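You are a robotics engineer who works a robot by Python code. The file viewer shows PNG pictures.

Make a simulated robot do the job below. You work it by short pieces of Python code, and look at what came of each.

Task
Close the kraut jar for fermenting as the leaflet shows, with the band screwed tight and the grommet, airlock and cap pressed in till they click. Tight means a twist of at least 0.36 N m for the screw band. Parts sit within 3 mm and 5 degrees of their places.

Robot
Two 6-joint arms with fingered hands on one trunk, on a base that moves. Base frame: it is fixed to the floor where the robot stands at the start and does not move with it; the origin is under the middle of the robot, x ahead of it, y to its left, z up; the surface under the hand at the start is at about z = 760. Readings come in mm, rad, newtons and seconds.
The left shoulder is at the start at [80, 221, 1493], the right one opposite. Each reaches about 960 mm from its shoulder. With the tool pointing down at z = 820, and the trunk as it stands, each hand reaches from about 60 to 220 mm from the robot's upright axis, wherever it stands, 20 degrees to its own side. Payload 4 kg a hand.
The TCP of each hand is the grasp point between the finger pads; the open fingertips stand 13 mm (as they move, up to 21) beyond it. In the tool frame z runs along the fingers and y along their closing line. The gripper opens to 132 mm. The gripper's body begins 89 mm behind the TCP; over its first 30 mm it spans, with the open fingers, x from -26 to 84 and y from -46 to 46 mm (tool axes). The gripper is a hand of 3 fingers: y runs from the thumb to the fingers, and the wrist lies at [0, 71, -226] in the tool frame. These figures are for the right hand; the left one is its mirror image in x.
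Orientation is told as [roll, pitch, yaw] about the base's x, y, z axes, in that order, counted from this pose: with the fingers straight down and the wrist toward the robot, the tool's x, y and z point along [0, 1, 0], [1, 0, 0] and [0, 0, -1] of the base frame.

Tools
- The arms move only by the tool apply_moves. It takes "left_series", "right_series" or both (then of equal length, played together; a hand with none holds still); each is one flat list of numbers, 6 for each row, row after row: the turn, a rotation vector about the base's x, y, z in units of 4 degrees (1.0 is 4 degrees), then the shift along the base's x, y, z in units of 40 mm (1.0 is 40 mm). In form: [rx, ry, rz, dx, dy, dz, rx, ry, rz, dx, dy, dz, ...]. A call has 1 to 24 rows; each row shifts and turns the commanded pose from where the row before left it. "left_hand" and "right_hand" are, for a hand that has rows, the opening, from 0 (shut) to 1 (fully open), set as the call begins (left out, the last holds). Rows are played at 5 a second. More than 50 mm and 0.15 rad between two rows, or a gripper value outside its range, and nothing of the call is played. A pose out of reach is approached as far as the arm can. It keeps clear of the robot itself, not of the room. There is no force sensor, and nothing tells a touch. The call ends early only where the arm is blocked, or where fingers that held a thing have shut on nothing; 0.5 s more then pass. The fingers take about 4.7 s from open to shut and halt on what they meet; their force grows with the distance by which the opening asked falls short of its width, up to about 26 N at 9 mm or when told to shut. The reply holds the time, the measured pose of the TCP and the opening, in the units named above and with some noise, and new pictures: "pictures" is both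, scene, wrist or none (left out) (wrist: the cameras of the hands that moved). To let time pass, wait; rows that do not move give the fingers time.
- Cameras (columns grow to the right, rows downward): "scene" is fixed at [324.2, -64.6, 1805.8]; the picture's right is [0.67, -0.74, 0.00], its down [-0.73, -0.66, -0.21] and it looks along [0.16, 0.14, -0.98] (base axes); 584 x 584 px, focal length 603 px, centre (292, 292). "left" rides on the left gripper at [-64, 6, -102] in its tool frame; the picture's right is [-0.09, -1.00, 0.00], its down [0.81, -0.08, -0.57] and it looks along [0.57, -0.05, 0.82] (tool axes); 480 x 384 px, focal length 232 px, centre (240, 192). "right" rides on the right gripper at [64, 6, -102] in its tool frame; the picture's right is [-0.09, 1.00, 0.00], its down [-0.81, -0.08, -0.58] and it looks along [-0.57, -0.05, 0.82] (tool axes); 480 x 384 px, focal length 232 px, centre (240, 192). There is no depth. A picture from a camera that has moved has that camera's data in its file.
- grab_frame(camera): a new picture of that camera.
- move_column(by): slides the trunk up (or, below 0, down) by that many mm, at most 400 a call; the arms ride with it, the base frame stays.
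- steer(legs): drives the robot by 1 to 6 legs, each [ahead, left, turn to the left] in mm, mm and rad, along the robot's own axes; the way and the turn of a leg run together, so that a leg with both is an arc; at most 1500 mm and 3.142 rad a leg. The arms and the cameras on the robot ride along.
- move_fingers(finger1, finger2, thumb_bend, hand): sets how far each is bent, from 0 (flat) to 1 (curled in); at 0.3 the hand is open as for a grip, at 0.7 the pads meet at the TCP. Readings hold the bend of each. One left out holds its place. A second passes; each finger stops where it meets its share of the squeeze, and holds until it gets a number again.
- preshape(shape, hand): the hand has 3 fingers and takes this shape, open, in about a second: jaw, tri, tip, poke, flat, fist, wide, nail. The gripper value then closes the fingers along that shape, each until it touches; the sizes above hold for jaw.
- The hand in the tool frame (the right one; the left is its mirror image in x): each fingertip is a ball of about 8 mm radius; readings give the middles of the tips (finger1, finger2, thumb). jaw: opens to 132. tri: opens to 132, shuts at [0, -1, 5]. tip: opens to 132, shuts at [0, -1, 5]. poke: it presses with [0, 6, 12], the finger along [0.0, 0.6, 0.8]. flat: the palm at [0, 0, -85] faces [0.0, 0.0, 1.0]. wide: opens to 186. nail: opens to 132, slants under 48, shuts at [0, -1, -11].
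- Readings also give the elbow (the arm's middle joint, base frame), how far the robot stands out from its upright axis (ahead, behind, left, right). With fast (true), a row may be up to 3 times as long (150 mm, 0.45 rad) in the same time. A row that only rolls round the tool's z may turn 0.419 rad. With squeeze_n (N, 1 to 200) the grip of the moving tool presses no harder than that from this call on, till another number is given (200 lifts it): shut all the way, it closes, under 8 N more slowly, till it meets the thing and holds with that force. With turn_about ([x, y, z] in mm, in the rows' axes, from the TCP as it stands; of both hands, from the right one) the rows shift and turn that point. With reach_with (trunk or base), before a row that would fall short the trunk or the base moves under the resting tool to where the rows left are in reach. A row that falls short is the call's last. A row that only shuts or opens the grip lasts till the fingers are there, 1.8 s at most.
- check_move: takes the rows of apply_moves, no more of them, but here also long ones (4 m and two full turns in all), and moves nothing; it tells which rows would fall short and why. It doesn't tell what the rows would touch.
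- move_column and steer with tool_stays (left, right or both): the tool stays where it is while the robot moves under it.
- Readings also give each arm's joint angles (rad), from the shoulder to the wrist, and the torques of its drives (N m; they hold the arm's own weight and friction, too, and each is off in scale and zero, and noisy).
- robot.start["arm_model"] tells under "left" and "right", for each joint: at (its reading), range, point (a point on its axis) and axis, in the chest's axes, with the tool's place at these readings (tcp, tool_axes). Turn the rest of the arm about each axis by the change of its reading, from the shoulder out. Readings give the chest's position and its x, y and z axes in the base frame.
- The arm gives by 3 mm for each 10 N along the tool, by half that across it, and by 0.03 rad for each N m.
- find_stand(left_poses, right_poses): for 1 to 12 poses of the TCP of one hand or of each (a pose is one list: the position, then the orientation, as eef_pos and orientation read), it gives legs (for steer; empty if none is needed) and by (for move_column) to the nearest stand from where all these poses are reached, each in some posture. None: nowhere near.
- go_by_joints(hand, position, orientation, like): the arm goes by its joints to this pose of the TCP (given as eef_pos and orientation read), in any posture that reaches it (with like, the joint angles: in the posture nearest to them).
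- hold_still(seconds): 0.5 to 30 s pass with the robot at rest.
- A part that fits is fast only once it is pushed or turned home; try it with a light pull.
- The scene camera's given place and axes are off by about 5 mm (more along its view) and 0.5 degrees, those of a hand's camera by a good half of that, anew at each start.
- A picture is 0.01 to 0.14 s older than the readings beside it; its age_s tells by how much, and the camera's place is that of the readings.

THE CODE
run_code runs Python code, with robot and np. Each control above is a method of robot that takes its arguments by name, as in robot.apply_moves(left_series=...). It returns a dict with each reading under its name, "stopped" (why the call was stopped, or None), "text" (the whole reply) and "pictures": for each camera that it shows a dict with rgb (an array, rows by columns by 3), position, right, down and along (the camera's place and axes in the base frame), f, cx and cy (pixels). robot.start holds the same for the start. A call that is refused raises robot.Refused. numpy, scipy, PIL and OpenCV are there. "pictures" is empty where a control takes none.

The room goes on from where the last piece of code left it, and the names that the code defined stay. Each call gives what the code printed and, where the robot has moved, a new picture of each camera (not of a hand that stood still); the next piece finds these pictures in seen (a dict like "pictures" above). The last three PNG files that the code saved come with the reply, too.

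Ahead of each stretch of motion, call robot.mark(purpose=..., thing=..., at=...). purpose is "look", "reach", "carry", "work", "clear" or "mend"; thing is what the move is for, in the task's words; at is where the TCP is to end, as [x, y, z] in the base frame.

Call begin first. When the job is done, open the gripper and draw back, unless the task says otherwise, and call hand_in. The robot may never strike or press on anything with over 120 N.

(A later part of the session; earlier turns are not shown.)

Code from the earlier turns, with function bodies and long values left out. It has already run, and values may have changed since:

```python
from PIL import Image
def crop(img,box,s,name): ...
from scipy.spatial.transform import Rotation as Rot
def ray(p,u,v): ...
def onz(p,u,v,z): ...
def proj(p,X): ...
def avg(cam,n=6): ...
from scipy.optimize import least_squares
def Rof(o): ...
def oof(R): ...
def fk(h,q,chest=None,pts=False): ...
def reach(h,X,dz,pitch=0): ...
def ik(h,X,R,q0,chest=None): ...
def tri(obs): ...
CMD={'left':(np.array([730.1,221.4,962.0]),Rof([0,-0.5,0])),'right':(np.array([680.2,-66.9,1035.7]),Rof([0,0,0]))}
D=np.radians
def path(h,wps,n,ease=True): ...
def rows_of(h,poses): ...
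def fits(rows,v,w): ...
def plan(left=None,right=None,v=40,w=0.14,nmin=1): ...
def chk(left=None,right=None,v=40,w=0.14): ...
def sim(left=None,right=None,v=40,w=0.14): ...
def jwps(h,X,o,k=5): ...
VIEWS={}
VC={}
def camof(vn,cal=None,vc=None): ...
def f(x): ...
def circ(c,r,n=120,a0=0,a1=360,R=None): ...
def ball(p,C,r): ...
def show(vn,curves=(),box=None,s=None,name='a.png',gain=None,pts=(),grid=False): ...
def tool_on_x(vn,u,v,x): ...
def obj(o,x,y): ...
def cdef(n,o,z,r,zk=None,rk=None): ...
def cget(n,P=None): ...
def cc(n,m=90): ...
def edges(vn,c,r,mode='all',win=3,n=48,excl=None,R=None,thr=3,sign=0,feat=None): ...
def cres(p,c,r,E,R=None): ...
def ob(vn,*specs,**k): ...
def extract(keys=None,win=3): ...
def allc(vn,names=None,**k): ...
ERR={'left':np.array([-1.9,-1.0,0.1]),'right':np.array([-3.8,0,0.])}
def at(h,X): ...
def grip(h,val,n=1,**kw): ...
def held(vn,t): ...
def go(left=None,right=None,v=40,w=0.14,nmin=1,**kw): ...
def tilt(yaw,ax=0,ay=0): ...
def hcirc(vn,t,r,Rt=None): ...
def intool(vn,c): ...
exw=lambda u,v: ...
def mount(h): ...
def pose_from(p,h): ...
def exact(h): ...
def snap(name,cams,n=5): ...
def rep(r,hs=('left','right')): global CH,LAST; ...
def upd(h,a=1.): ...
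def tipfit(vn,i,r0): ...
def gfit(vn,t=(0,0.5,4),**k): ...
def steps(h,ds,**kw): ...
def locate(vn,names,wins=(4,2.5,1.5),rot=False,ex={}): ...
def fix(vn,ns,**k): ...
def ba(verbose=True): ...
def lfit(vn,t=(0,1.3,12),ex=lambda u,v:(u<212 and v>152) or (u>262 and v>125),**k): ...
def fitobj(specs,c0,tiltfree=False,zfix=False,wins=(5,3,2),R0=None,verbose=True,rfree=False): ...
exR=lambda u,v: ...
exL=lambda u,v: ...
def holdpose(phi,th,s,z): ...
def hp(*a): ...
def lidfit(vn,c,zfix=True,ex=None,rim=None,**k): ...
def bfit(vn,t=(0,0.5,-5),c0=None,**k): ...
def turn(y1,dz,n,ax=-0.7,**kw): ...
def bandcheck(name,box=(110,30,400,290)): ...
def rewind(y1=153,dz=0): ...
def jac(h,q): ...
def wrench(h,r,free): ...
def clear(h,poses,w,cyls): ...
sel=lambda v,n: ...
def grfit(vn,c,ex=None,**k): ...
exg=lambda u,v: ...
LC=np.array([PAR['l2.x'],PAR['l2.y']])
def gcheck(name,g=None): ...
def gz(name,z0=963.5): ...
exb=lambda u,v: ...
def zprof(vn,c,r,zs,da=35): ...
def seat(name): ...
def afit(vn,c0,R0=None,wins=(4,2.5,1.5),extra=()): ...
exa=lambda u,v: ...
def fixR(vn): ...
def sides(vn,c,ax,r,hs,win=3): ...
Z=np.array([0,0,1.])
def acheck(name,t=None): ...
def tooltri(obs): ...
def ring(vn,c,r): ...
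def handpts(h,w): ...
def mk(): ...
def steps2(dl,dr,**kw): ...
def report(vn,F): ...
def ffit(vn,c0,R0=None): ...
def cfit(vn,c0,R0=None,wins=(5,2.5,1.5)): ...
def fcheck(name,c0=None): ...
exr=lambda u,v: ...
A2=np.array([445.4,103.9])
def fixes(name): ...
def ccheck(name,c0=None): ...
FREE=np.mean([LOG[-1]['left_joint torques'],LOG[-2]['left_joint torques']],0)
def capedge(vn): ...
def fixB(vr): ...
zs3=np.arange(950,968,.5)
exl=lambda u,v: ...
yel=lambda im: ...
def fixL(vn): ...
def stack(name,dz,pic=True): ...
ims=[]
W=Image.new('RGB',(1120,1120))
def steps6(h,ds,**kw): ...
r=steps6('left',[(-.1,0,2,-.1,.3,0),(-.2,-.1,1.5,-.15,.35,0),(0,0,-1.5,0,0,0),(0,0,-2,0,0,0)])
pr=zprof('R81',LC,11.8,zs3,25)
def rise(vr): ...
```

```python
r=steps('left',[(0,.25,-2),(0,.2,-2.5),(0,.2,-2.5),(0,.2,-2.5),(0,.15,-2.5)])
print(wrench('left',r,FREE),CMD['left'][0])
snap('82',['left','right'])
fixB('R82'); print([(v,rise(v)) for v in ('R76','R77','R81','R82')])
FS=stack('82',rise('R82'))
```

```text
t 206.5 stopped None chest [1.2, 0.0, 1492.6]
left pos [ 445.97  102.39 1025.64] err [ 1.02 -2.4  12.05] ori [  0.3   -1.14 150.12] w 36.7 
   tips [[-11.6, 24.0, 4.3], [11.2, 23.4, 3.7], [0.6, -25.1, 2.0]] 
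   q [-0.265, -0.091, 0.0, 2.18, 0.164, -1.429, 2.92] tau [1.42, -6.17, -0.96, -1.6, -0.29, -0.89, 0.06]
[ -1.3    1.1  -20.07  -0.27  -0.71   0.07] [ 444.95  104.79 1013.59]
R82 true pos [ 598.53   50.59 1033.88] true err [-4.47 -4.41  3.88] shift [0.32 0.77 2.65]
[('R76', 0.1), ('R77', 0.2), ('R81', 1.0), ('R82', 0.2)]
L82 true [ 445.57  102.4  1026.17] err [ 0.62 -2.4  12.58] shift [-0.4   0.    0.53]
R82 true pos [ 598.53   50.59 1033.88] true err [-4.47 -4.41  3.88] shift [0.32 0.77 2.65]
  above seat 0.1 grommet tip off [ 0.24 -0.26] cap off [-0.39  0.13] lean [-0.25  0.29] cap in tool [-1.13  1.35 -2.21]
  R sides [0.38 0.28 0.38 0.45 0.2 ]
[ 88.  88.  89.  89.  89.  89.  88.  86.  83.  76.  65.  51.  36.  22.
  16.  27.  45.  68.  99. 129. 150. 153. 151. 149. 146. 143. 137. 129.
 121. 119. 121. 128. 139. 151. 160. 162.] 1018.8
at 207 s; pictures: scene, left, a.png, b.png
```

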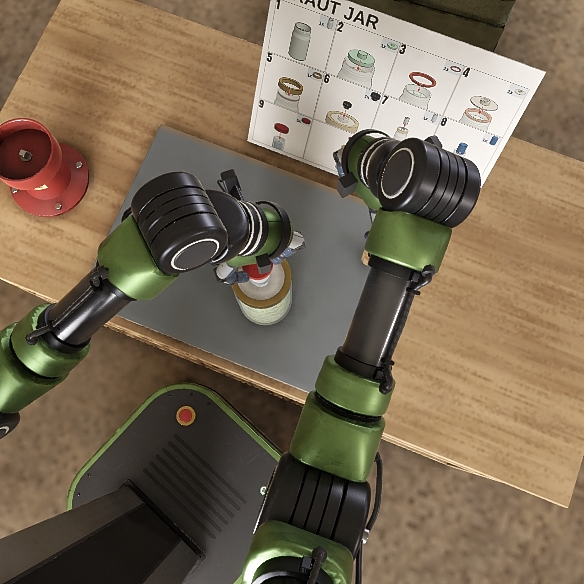

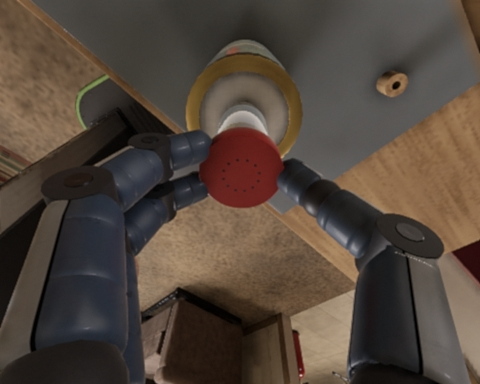

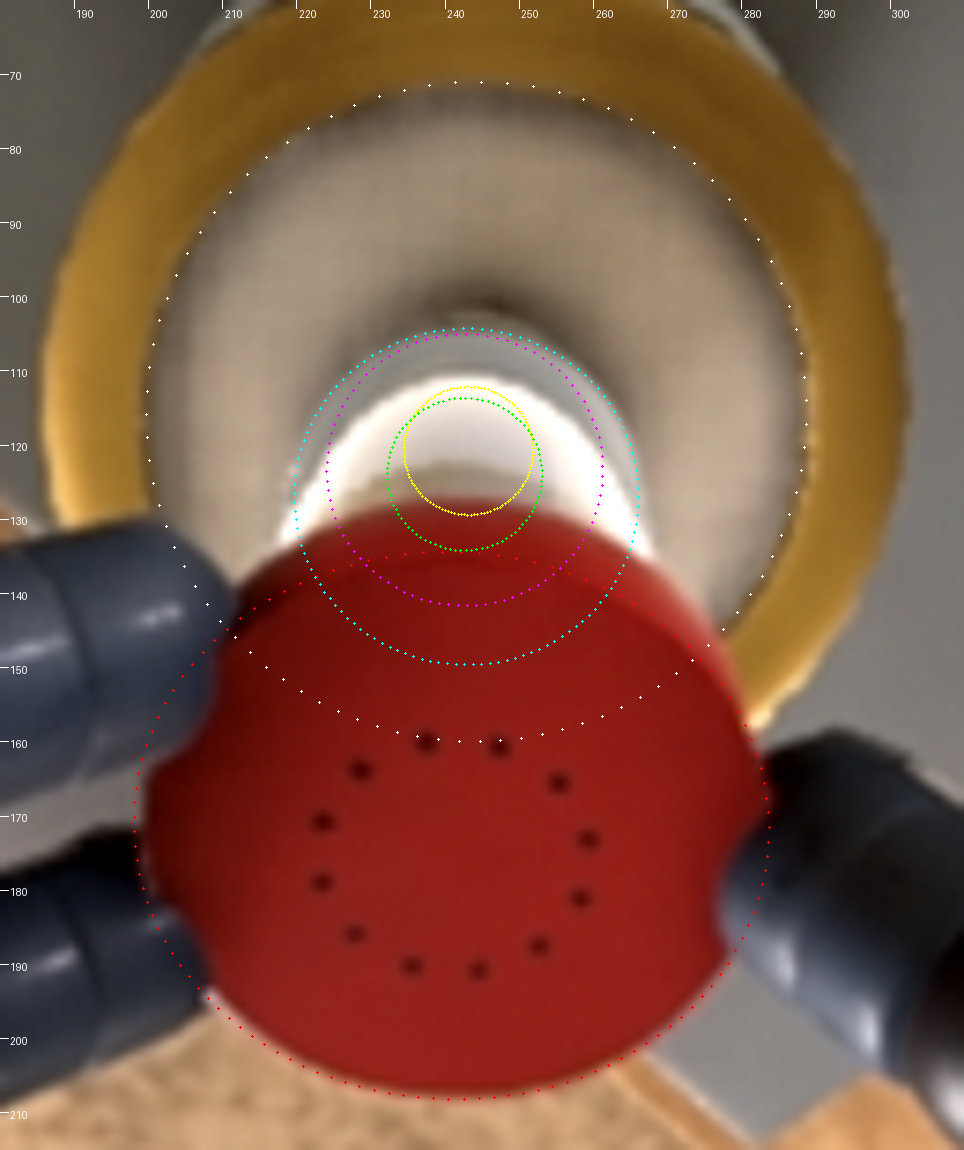

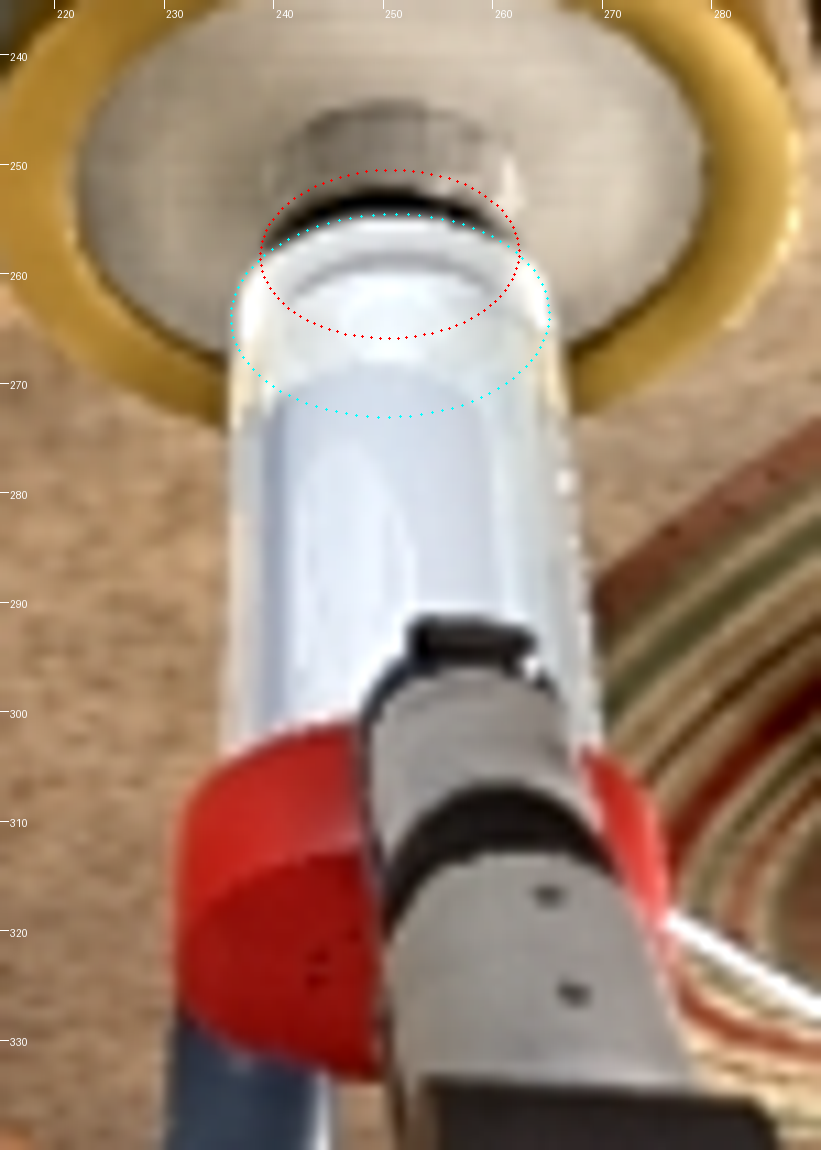

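```python
robot.mark(purpose='work',thing='cap',at=[445.7,102.3,1029])
r=steps('left',[(.05,-.4,2.5),(.05,-.3,2.5),(.1,-.3,2.5),(.05,-.2,2)])
print(wrench('left',r,FREE),CMD['left'][0])
snap('83',['left','right'])
fixB('R83'); print([(v,rise(v)) for v in ('R82','R83')])
FS=stack('83',rise('R83'))
```

```text
t 207.6 stopped None chest [2.5, 0.1, 1490.4]
left pos [ 445.92  103.39 1025.59] err [ 0.72 -0.2   2.5 ] ori [  0.37  -1.54 150.04] w 36.5 
   tips [[-11.3, 23.7, 4.1], [11.2, 23.4, 3.7], [-0.1, -25.1, 3.6]] 
   q [-0.267, -0.087, 0.0, 2.185, 0.162, -1.443, 2.923] tau [0.56, -0.54, -0.84, 2.74, -0.41, -0.44, 0.07]
[ 1.01 -2.81 -6.3   1.02  0.17  0.36] [ 445.2   103.59 1023.09]
R83 true pos [ 598.7    51.31 1032.62] true err [-4.3  -3.69  2.62] shift [1.34 0.59 1.23]
[('R82', 0.2), ('R83', 0.5)]
L83 true [ 445.53  102.04 1027.31] err [ 0.34 -1.55  4.22] shift [-0.38 -1.35  1.72]
R83 true pos [ 598.7    51.31 1032.62] true err [-4.3  -3.69  2.62] shift [1.34 0.59 1.23]
  above seat -0.3 grommet tip off [-0.13 -0.23] cap off [-0.46 -0.5 ] lean [-0.04 -0.18] cap in tool [-0.88  1.21 -0.66]
  R sides [0.38 0.1  0.28 0.3  0.18]
[ 97.  97.  96.  97. 102. 109. 117. 125. 132. 133. 116.  90.  64.  43.
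  27.  21.  36.  59.  85. 113. 139. 154. 153. 151. 148. 144. 138. 131.
 124. 121. 125. 134. 145. 154. 161. 164.] 1018.5
at 208 s; pictures: scene, a.png, b.png
```

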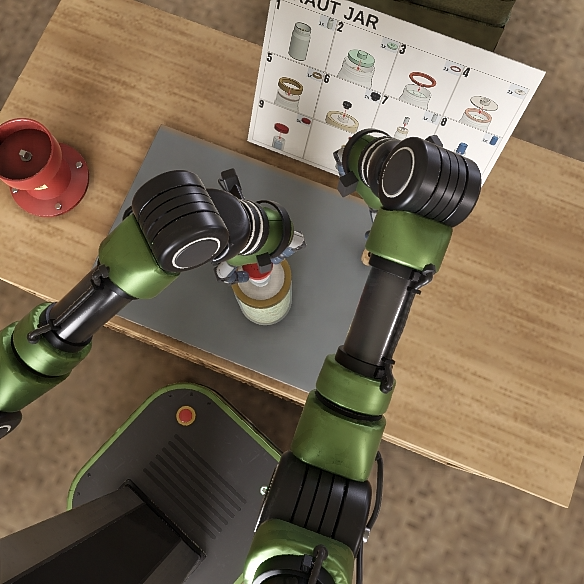

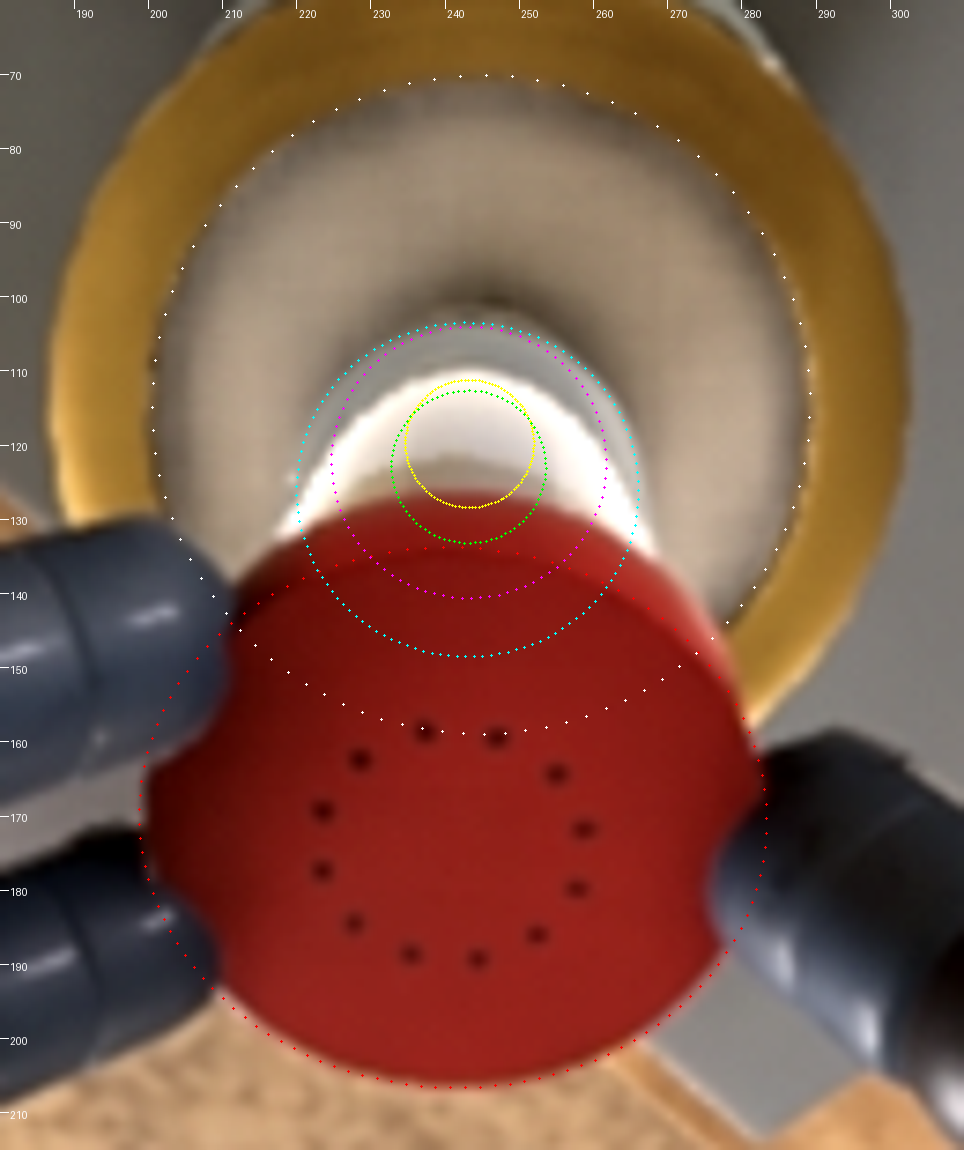

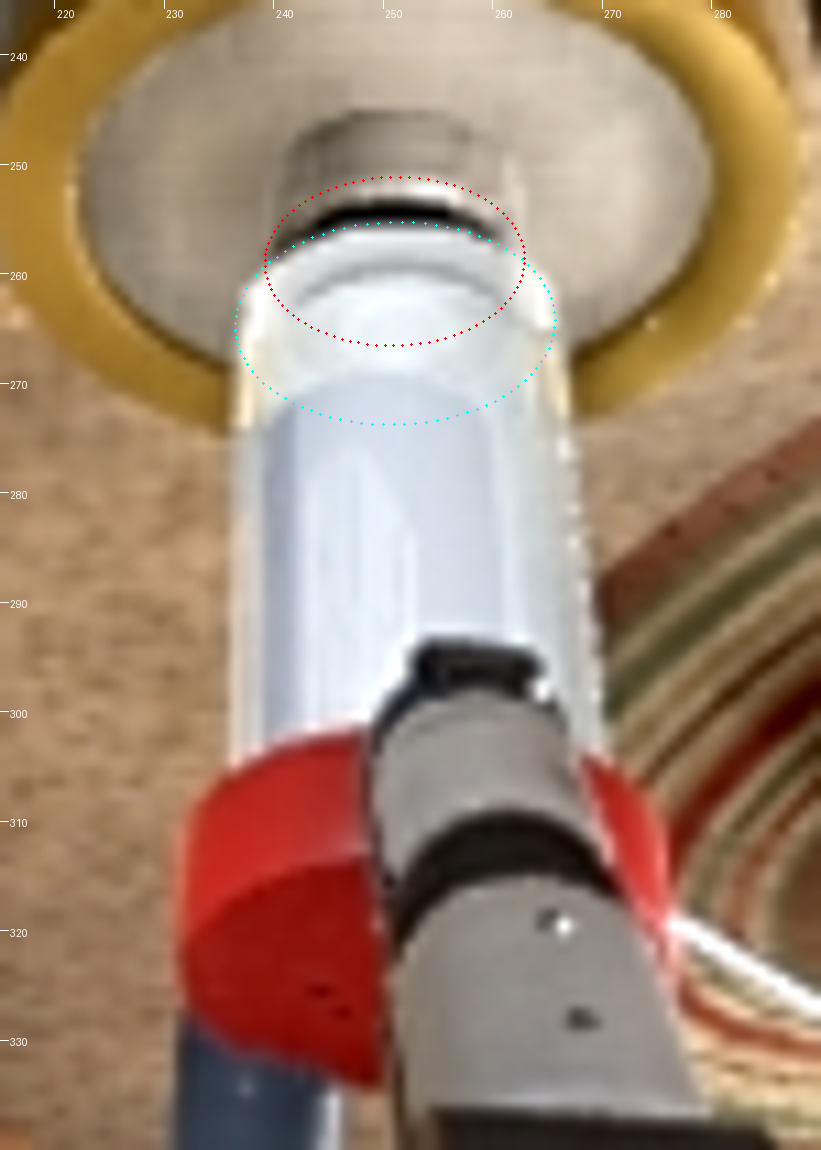

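```python
r=steps('left',[(.05,-.05,1.1),(.05,0,1.0),(0,0,0.9)])
print(wrench('left',r,FREE),CMD['left'][0])
snap('84',['left','right'])
fixB('R84'); print([(v,rise(v)) for v in ('R82','R83','R84')])
FS=stack('84',rise('R84'))
def tauavg(h,n=12): return np.mean([robot.grab_frame(camera='left')[h+'_joint torques'] for i in range(n)],0)
try: print(tauavg('left'))
except Exception as e: print('no torques',e)
```

```text
t 208.3 stopped None chest [4.1, 0.5, 1492.4]
left pos [ 446.34  103.95 1026.85] err [1.04 0.41 0.76] ori [  0.34  -1.74 150.16] w 36.5 
   tips [[-11.3, 23.7, 4.1], [11.2, 23.4, 3.7], [-0.1, -25.1, 3.6]] 
   q [-0.269, -0.087, 0.0, 2.189, 0.162, -1.449, 2.925] tau [1.06, 0.06, -0.26, 5.33, -0.3, -0.31, 0.06]
[-3.7   0.29 -0.89  0.37 -0.7   0.29] [ 445.3   103.54 1026.09]
R84 true pos [ 599.07   51.41 1032.45] true err [-3.93 -3.59  2.45] shift [1.44 0.6  1.13]
[('R82', 0.2), ('R83', 0.5), ('R84', 0.2)]
L84 true [ 445.69  101.94 1028.28] err [ 0.39 -1.6   2.19] shift [-0.65 -2.01  1.43]
R84 true pos [ 599.07   51.41 1032.45] true err [-3.93 -3.59  2.45] shift [1.44 0.6  1.13]
  above seat -0.24 grommet tip off [ 0.01 -0.23] cap off [-0.32 -0.77] lean [-0.04 -0.36] cap in tool [-0.73  1.12  0.25]
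  R sides [0.28 0.4  0.48 0.2  0.18]
[ 95.  94.  95.  97. 102. 106. 111. 116. 119. 113.  92.  70.  48.  32.
  21.  27.  47.  70.  99. 128. 149. 152. 150. 148. 145. 141. 136. 128.
 121. 119. 123. 131. 142. 153. 160. 162.] 1018.4
no torques 'left_joint torques'
at 208 s; pictures: scene, a.png, b.png
```

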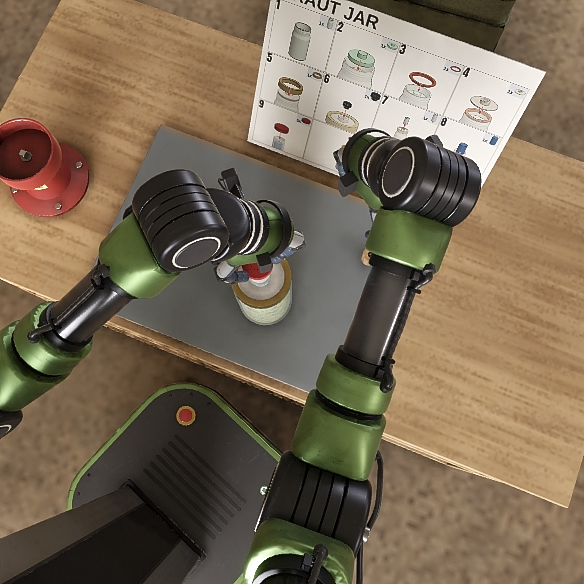

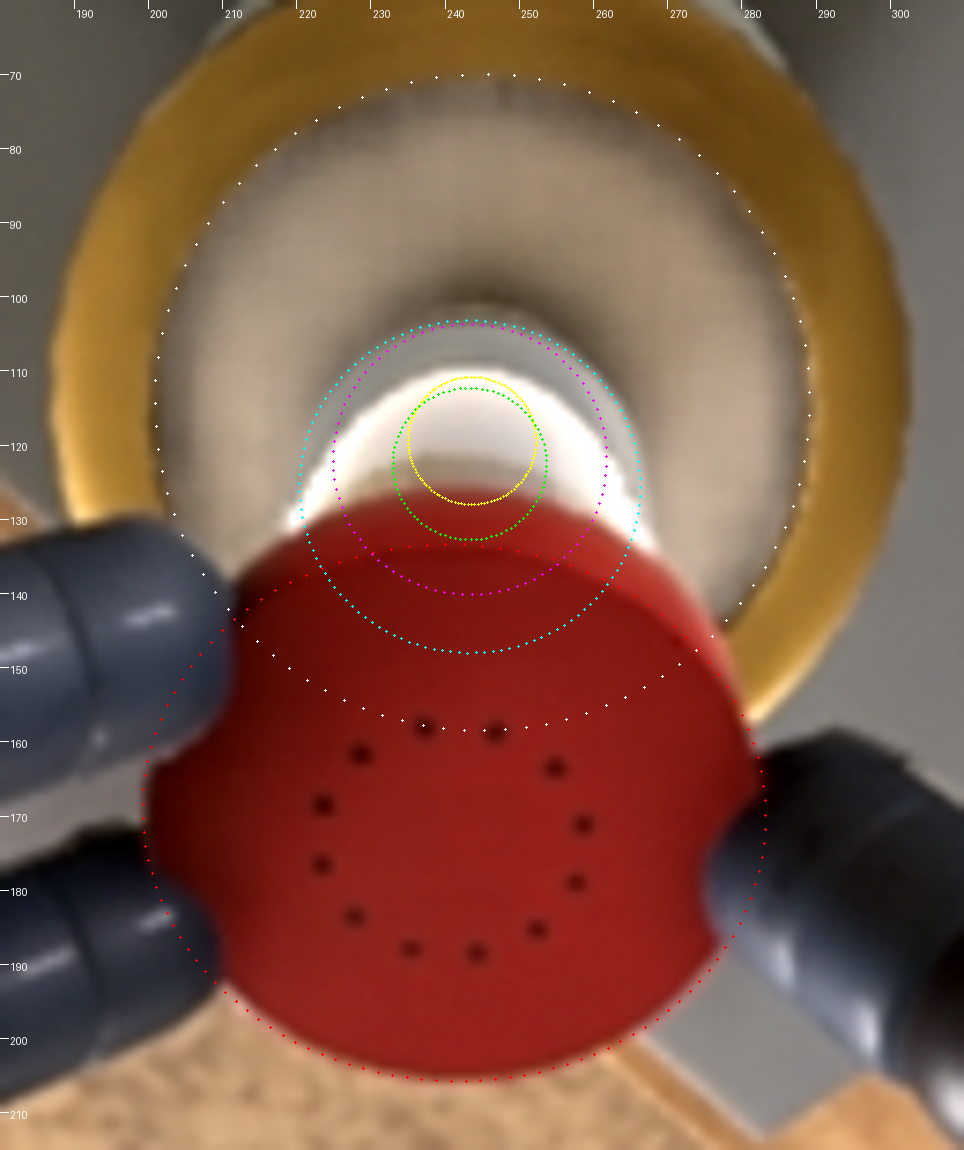

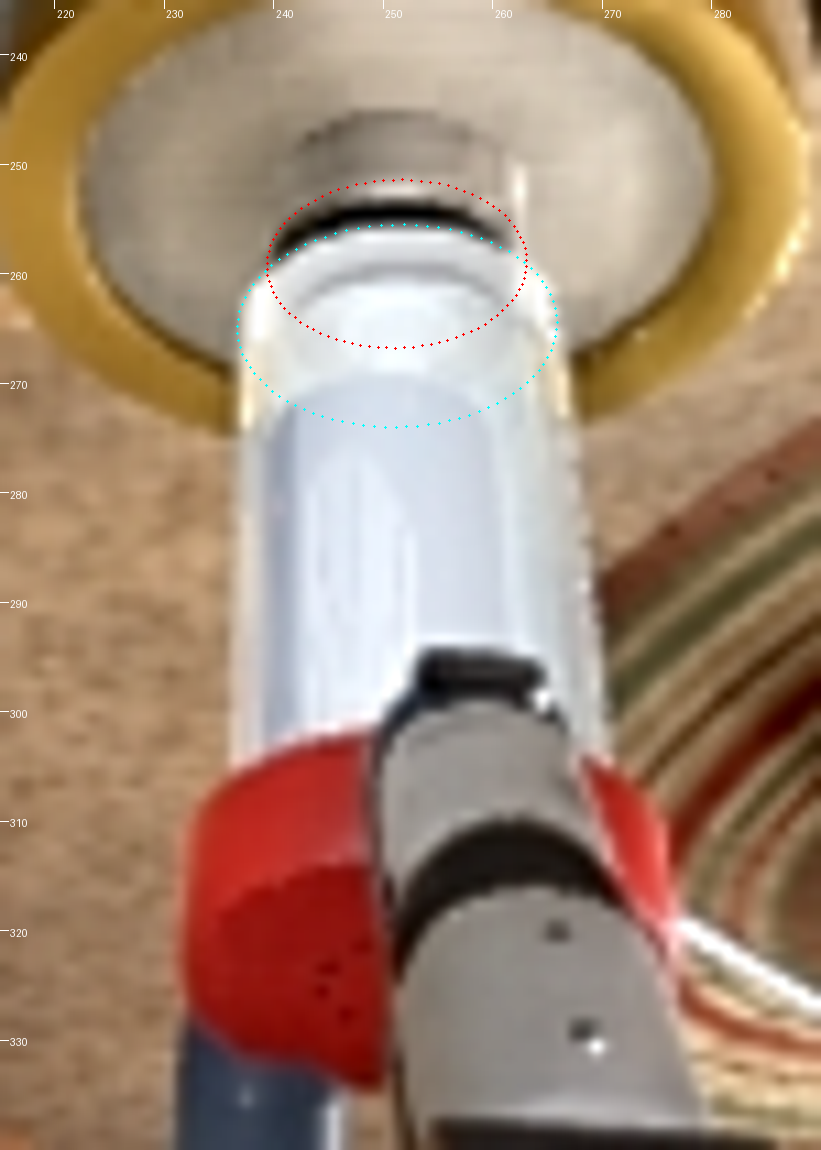

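```python
r=steps('left',[(0,0.05,1.0)])
print(wrench('left',r,FREE),CMD['left'][0])
snap('85',['left','right'])
fixB('R85'); print([(v,rise(v)) for v in ('R82','R83','R84','R85')])
FS=stack('85',rise('R85'))
```

```text
t 208.9 stopped None chest [3.8, 0.8, 1492.5]
left pos [ 446.15  103.84 1029.29] err [0.86 0.25 2.2 ] ori [  0.29  -1.7  150.07] w 36.5 
   tips [[-11.9, 24.4, 4.6], [11.2, 23.4, 3.7], [-0.1, -25.1, 3.6]] 
   q [-0.267, -0.087, 0.0, 2.192, 0.162, -1.452, 2.925] tau [1.31, 1.96, -0.91, 5.37, 0.07, -0.16, 0.05]
[ 1.41  0.39  0.95  0.08  0.5  -0.1 ] [ 445.3   103.59 1027.09]
R85 true pos [ 599.04   51.45 1033.12] true err [-3.96 -3.55  3.12] shift [1.79 0.45 1.62]
[('R82', 0.2), ('R83', 0.5), ('R84', 0.2), ('R85', 2.4)]
L85 true [ 445.16  102.53 1029.72] err [-0.14 -1.06  2.63] shift [-1.   -1.32  0.43]
R85 true pos [ 599.04   51.45 1033.12] true err [-3.96 -3.55  3.12] shift [1.79 0.45 1.62]
  above seat 1.4 grommet tip off [-0.29 -0.25] cap off [-1.    0.23] lean [-0.3   0.35] cap in tool [-1.01  1.45  0.06]
  R sides [ 0.33  0.25  0.15  0.1  -0.03]
[ 95.  95.  96.  96.  97.  97.  95.  90.  80.  71.  66.  65.  65.  62.
  52.  41.  28.  19.  13.  19.  37.  58.  86. 118. 144. 152. 151. 149.
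 146. 143. 138. 129. 121. 119. 121. 127.] 1020.5
at 209 s; pictures: scene, a.png, b.png
```

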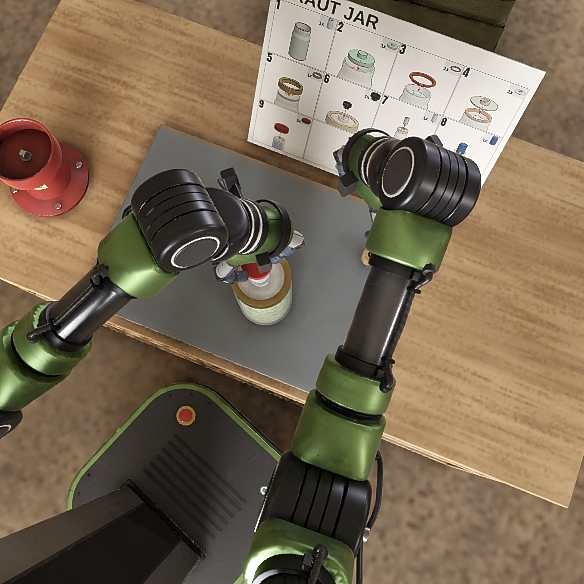

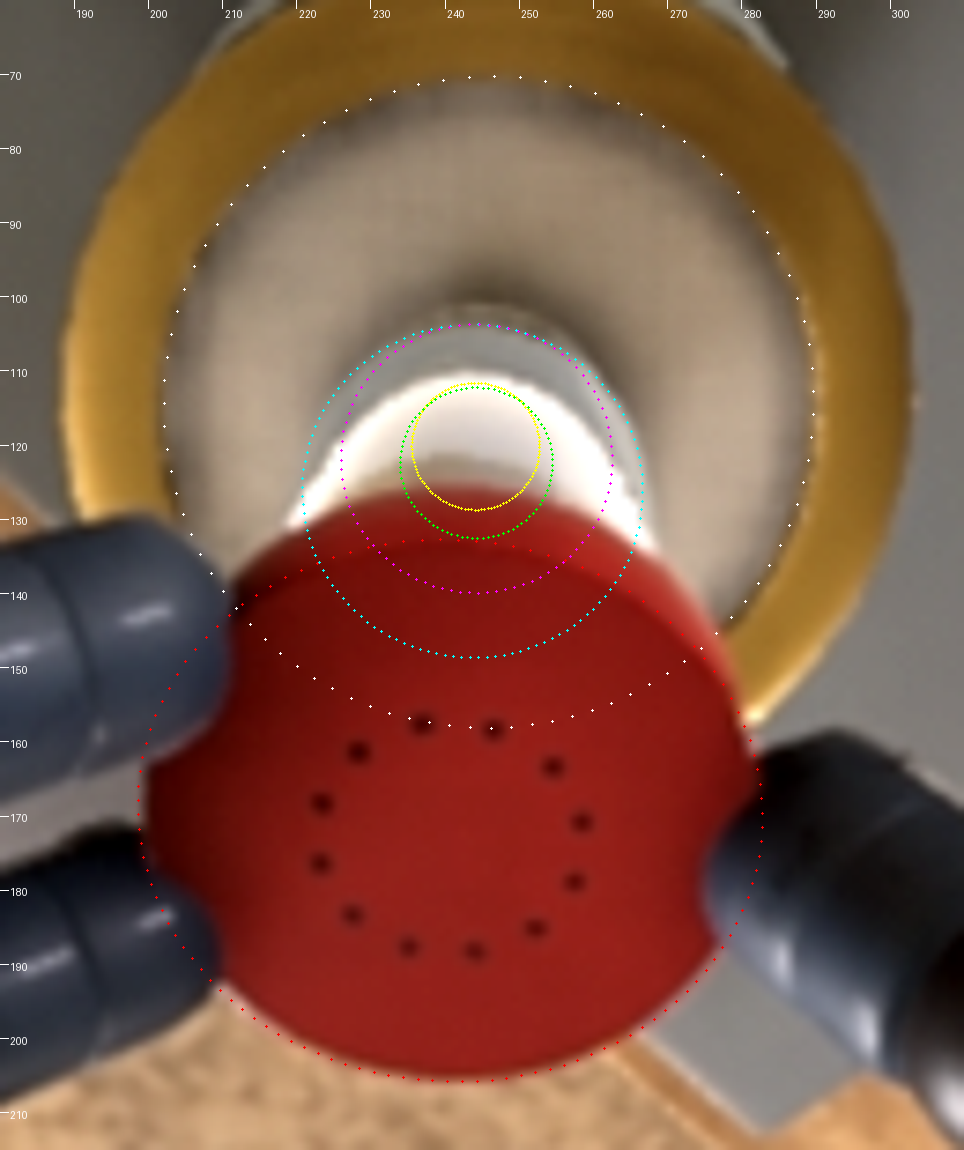

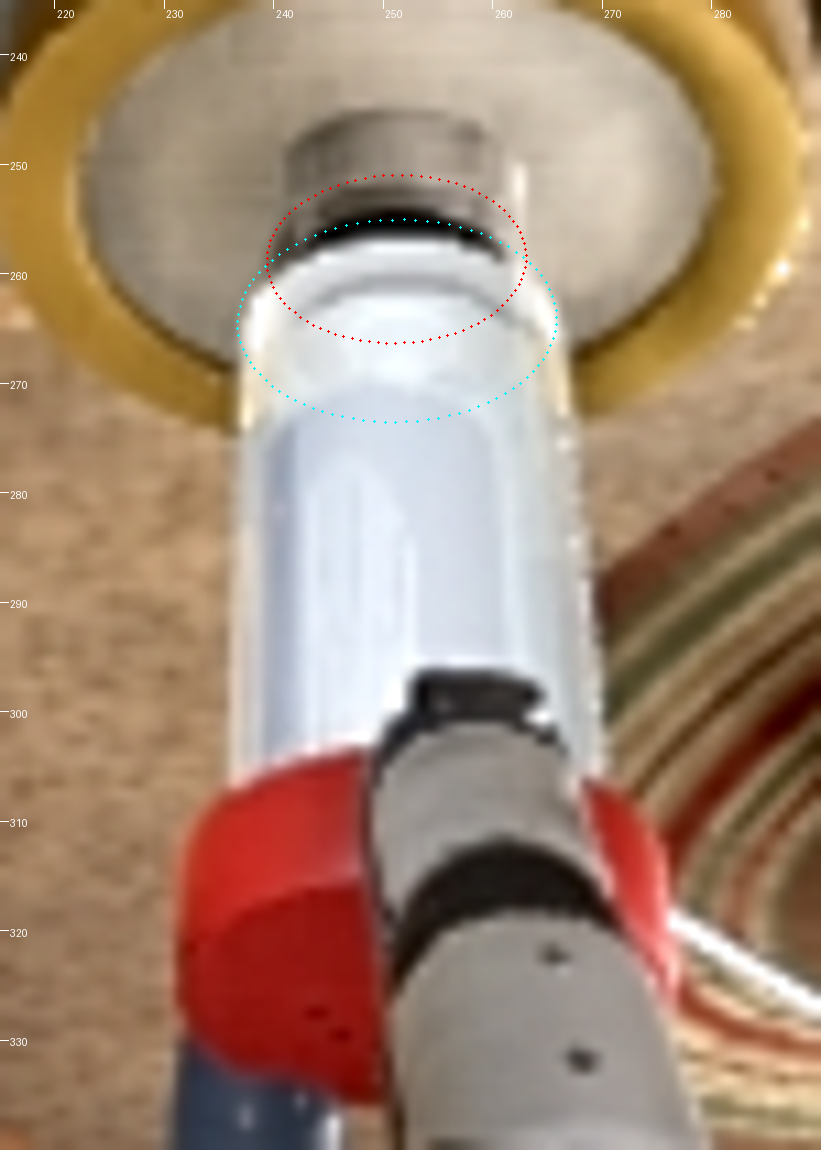

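```python
robot.mark(purpose='mend',thing='grommet',at=[445.8,102.9,981])
r=steps('left',[(.3,-.4,-.5)],left_hand=0.39)
r=grip('left',0.39)
snap('86',['left','right'])
fixB('R86'); print([(v,rise(v)) for v in ('R84','R85','R86')])
FS=stack('86',rise('R86'))
```

```text
t 210.0 stopped None chest [3.7, 0.8, 1492.5]
left pos [ 445.95  103.29 1027.72] err [0.35 0.1  1.14] ori [  0.31  -1.54 150.03] w 51.4 
   tips [[-12.3, 33.0, 5.1], [11.6, 32.4, 5.0], [0.4, -33.7, 3.6]] 
   q [-0.267, -0.087, 0.0, 2.19, 0.162, -1.45, 2.925] tau [0.77, 0.94, -0.53, 5.24, 0.0, -0.05, 0.05]
t 210.3 stopped None chest [3.7, 0.8, 1492.5]
left pos [ 445.86  103.39 1027.72] err [0.26 0.19 1.13] ori [  0.31  -1.53 150.03] w 51.5 
   tips [[-12.3, 33.0, 5.1], [11.6, 32.4, 5.0], [0.4, -33.7, 3.6]] 
   q [-0.267, -0.087, 0.0, 2.19, 0.162, -1.45, 2.925] tau [0.98, 1.58, -0.1, 5.21, 0.03, -0.07, 0.18]
R86 true pos [ 598.82   51.57 1032.67] true err [-4.18 -3.43  2.67] shift [1.47 0.58 1.27]
[('R84', 0.2), ('R85', 2.4), ('R86', 1.9)]
L86 true [ 445.15  102.6  1028.92] err [-0.45 -0.59  2.33] shift [-0.71 -0.78  1.2 ]
R86 true pos [ 598.82   51.57 1032.67] true err [-4.18 -3.43  2.67] shift [1.47 0.58 1.27]
  above seat 1.39 grommet tip off [-0.35 -0.5 ] cap off [-0.56  0.28] lean [0.05 0.57] cap in tool [-1.21  1.07 -0.75]
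  R sides [ 0.35  0.45  0.55 -0.13 -0.18]
[100. 100. 101. 102. 103. 103. 100.  93.  82.  72.  67.  65.  63.  54.
  41.  28.  20.  17.  21.  39.  62.  87. 114. 138. 150. 148. 146. 143.
 139. 133. 127. 120. 117. 123. 131. 141.] 1020.0
at 210 s; pictures: scene, left, a.png, b.png
```

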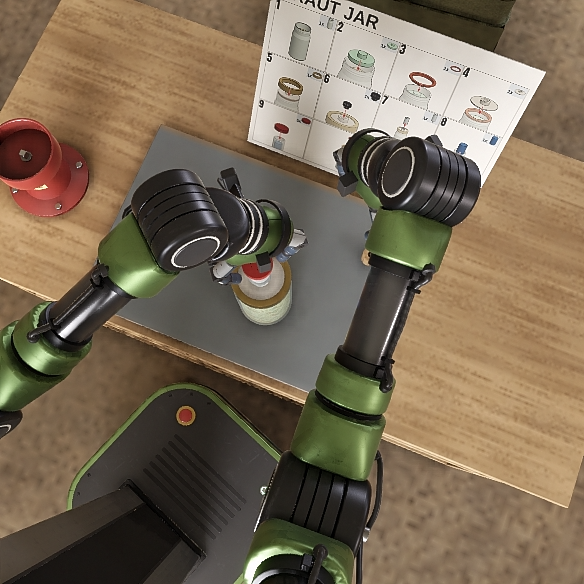

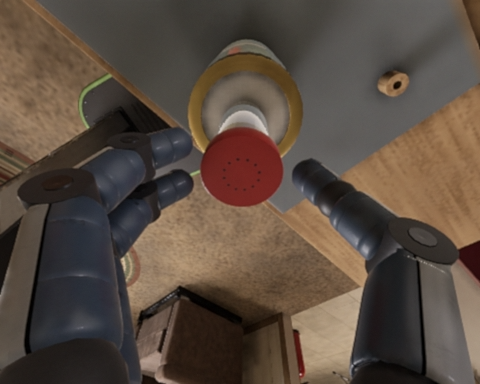

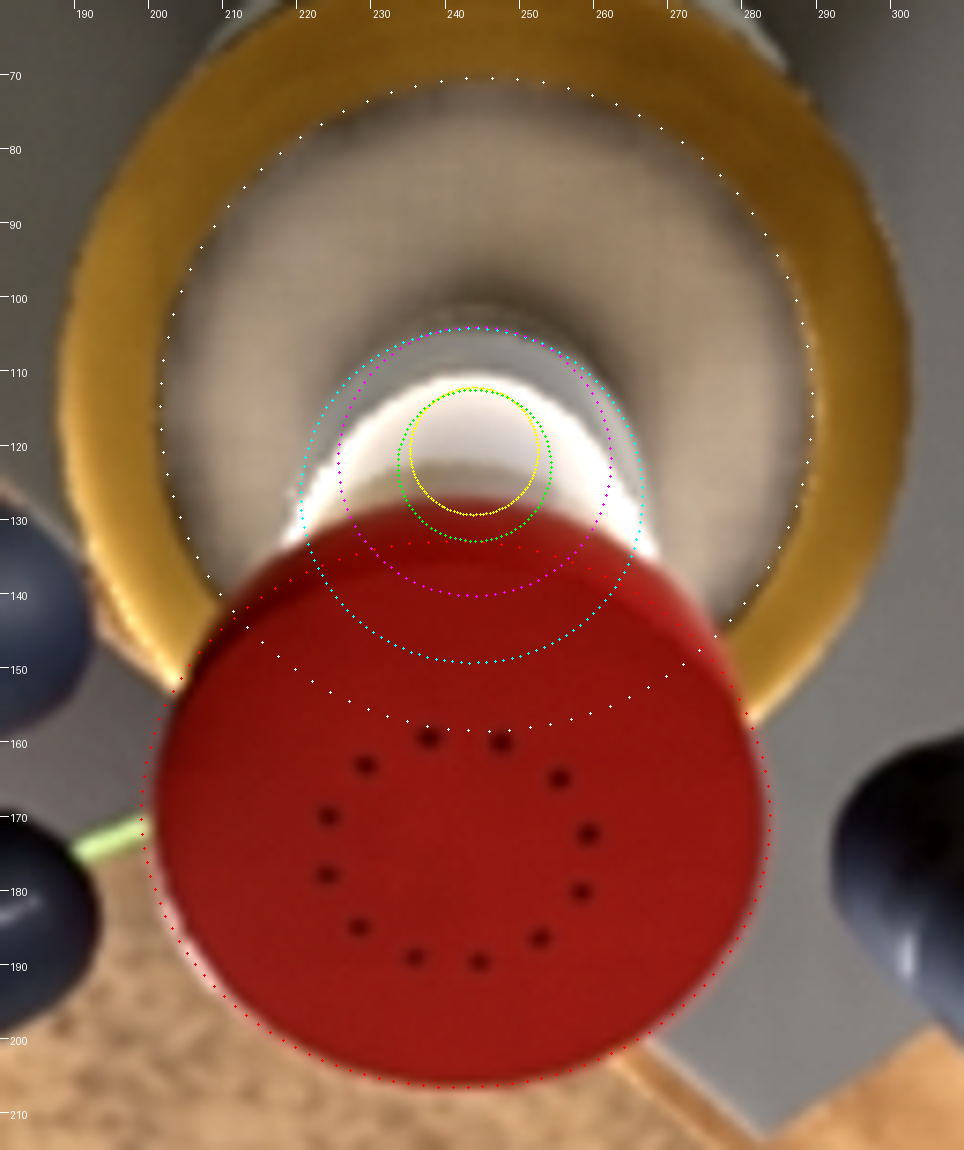

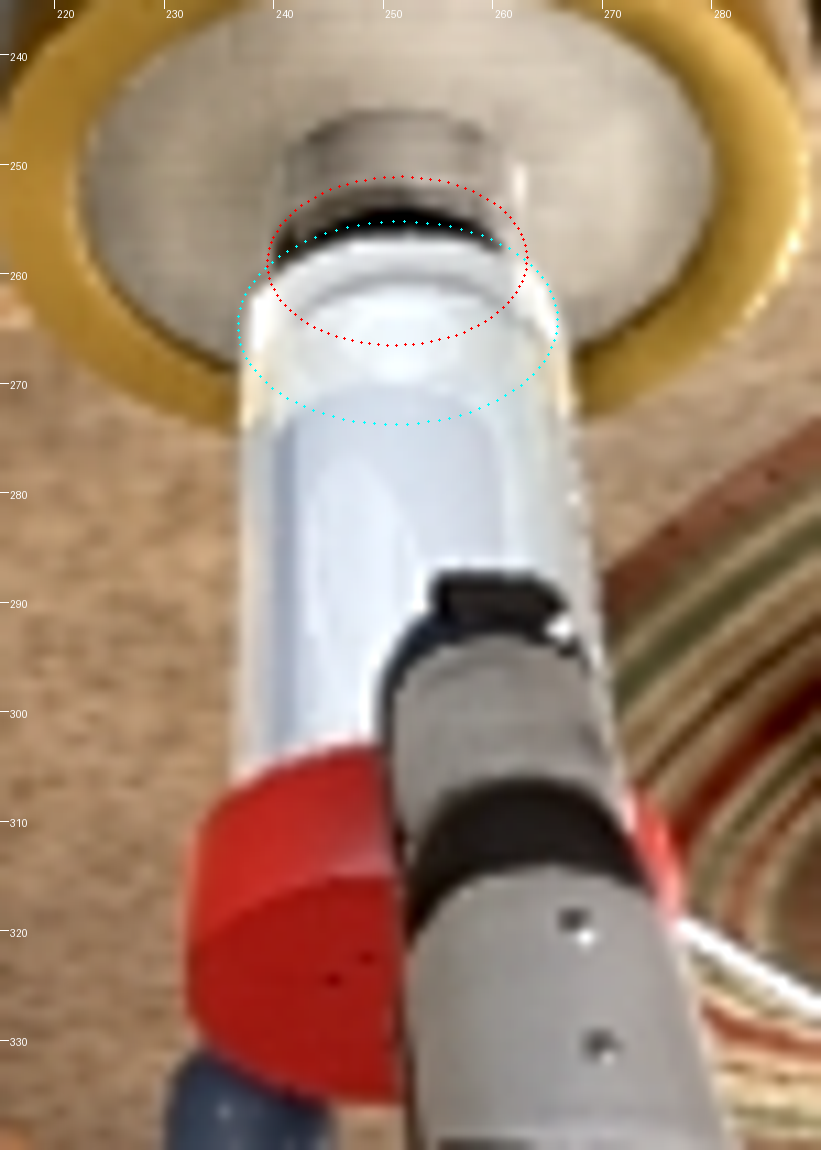

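```python
YD=tilt(150,-1.7); RD=Rof(D(np.array(YD)))
XD=np.r_[445.1,103.6,977]-RD@[-.3,1.3,4.5]; print(XD)
ERR['left']=np.array([0.5,-1.2,2.5])
r=go(left=[(at('left',XD),YD)],v=14,nmin=5)
snap('87',['left','right'])
fixB('R87')
def fixL2(vn):
    exl=lambda u,v:(205<u<280 and v>128) or (v>126 and u<240) or v>152
    p=VIEWS[vn]; M=np.array([p['right'],p['down'],p['along']]).T; VC[vn]=np.zeros(6)
    for w_ in (5,2.5,1.5):
        E={'b2I':edges(vn,*cget('b2I'),win=w_,n=72,excl=exl,feat=yel,sign=1),'b2T':edges(vn,*cget('b2T'),win=w_,n=90,excl=lambda u,v:exl(u,v) or v<100)}
        def f(x):
            q=camof(vn,None,{vn:x}); return np.r_[np.concatenate([cres(q,*cget(n),e) for n,e in E.items()]),x[:3]/1.,x[3:]/.3]
        VC[vn]=least_squares(f,VC[vn],loss='soft_l1').x
    d=M@VC[vn][:3]; p['X']=pose_from(p,p['cam'])[0]+d; print(vn,'true',p['X'],'err',p['X']-p['cmd'][0],'shift',d)
def stack2(name,dz,c=None):
    vl,vr='L'+name,'R'+name
    fixL2(vl); fixB(vr)
    ext=lambda u,v:247<u<279
    F=fitobj([(vl,65.3,21.1,'far',dict(n=90,thr=2)),(vl,0,16.8,'near',dict(n=60,thr=1,win=2.5)),(vr,0,16.8,'near',dict(n=90,thr=1,win=2.5,sign=-1,excl=ext))],np.r_[A2 if c is None else c,963+dz],tiltfree=True,wins=(7,4,2.5,1.5),verbose=False)
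    ax=F['R'][:,2]; b=F['c']; g=b-ax*16; t=b+ax*65.3
    print('  above seat',round(b[2]-963,2),'grommet tip off',g[:2]-LC,'cap off',t[:2]-A2,'lean',np.degrees(ax[:2]),'grip point in tool',intool(vl,b+ax*12.5))
    cs=[F['curves'][0],F['curves'][1],circ(g,6.8),cc('l2T'),cc('l2H'),cc('b2I')]
    show(vl,cs,box=(150,60,340,330),gain=1.0,grid=True)
    show(vr,[cc('l2T'),cc('a2B')],box=(215,230,295,340),gain=.9,grid=True,name='b.png')
    return F
FS=stack2('87',1.5)
```

```text
[446.19 102.62 981.46]
t 211.7 stopped None chest [3.6, 0.9, 1492.5]
left pos [445.86 103.05 980.53] err [ 0.17 -0.78  1.57] ori [  0.05  -1.65 150.09] w 51.7 
   tips [[-12.3, 33.0, 5.1], [11.6, 32.4, 5.0], [0.4, -33.7, 3.6]] 
   q [-0.272, -0.131, 0.0, 2.087, 0.159, -1.306, 2.902] tau [0.38, 1.15, -0.34, 5.64, 0.06, -0.02, 0.05]
R87 true pos [ 598.86   51.57 1032.59] true err [-4.14 -3.43  2.59] shift [1.53 0.58 1.29]
L87 true [445.89 102.81 982.77] err [ 0.2  -1.02  3.81] shift [ 0.04 -0.24  2.23]
R87 true pos [ 598.86   51.57 1032.59] true err [-4.14 -3.43  2.59] shift [1.53 0.58 1.29]
  above seat 1.11 grommet tip off [-0.21 -0.04] cap off [-1.41 -2.26] lean [-0.65 -1.55] grip point in tool [0.42 1.08 6.19]
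at 212 s; pictures: scene, left, a.png, b.png
```

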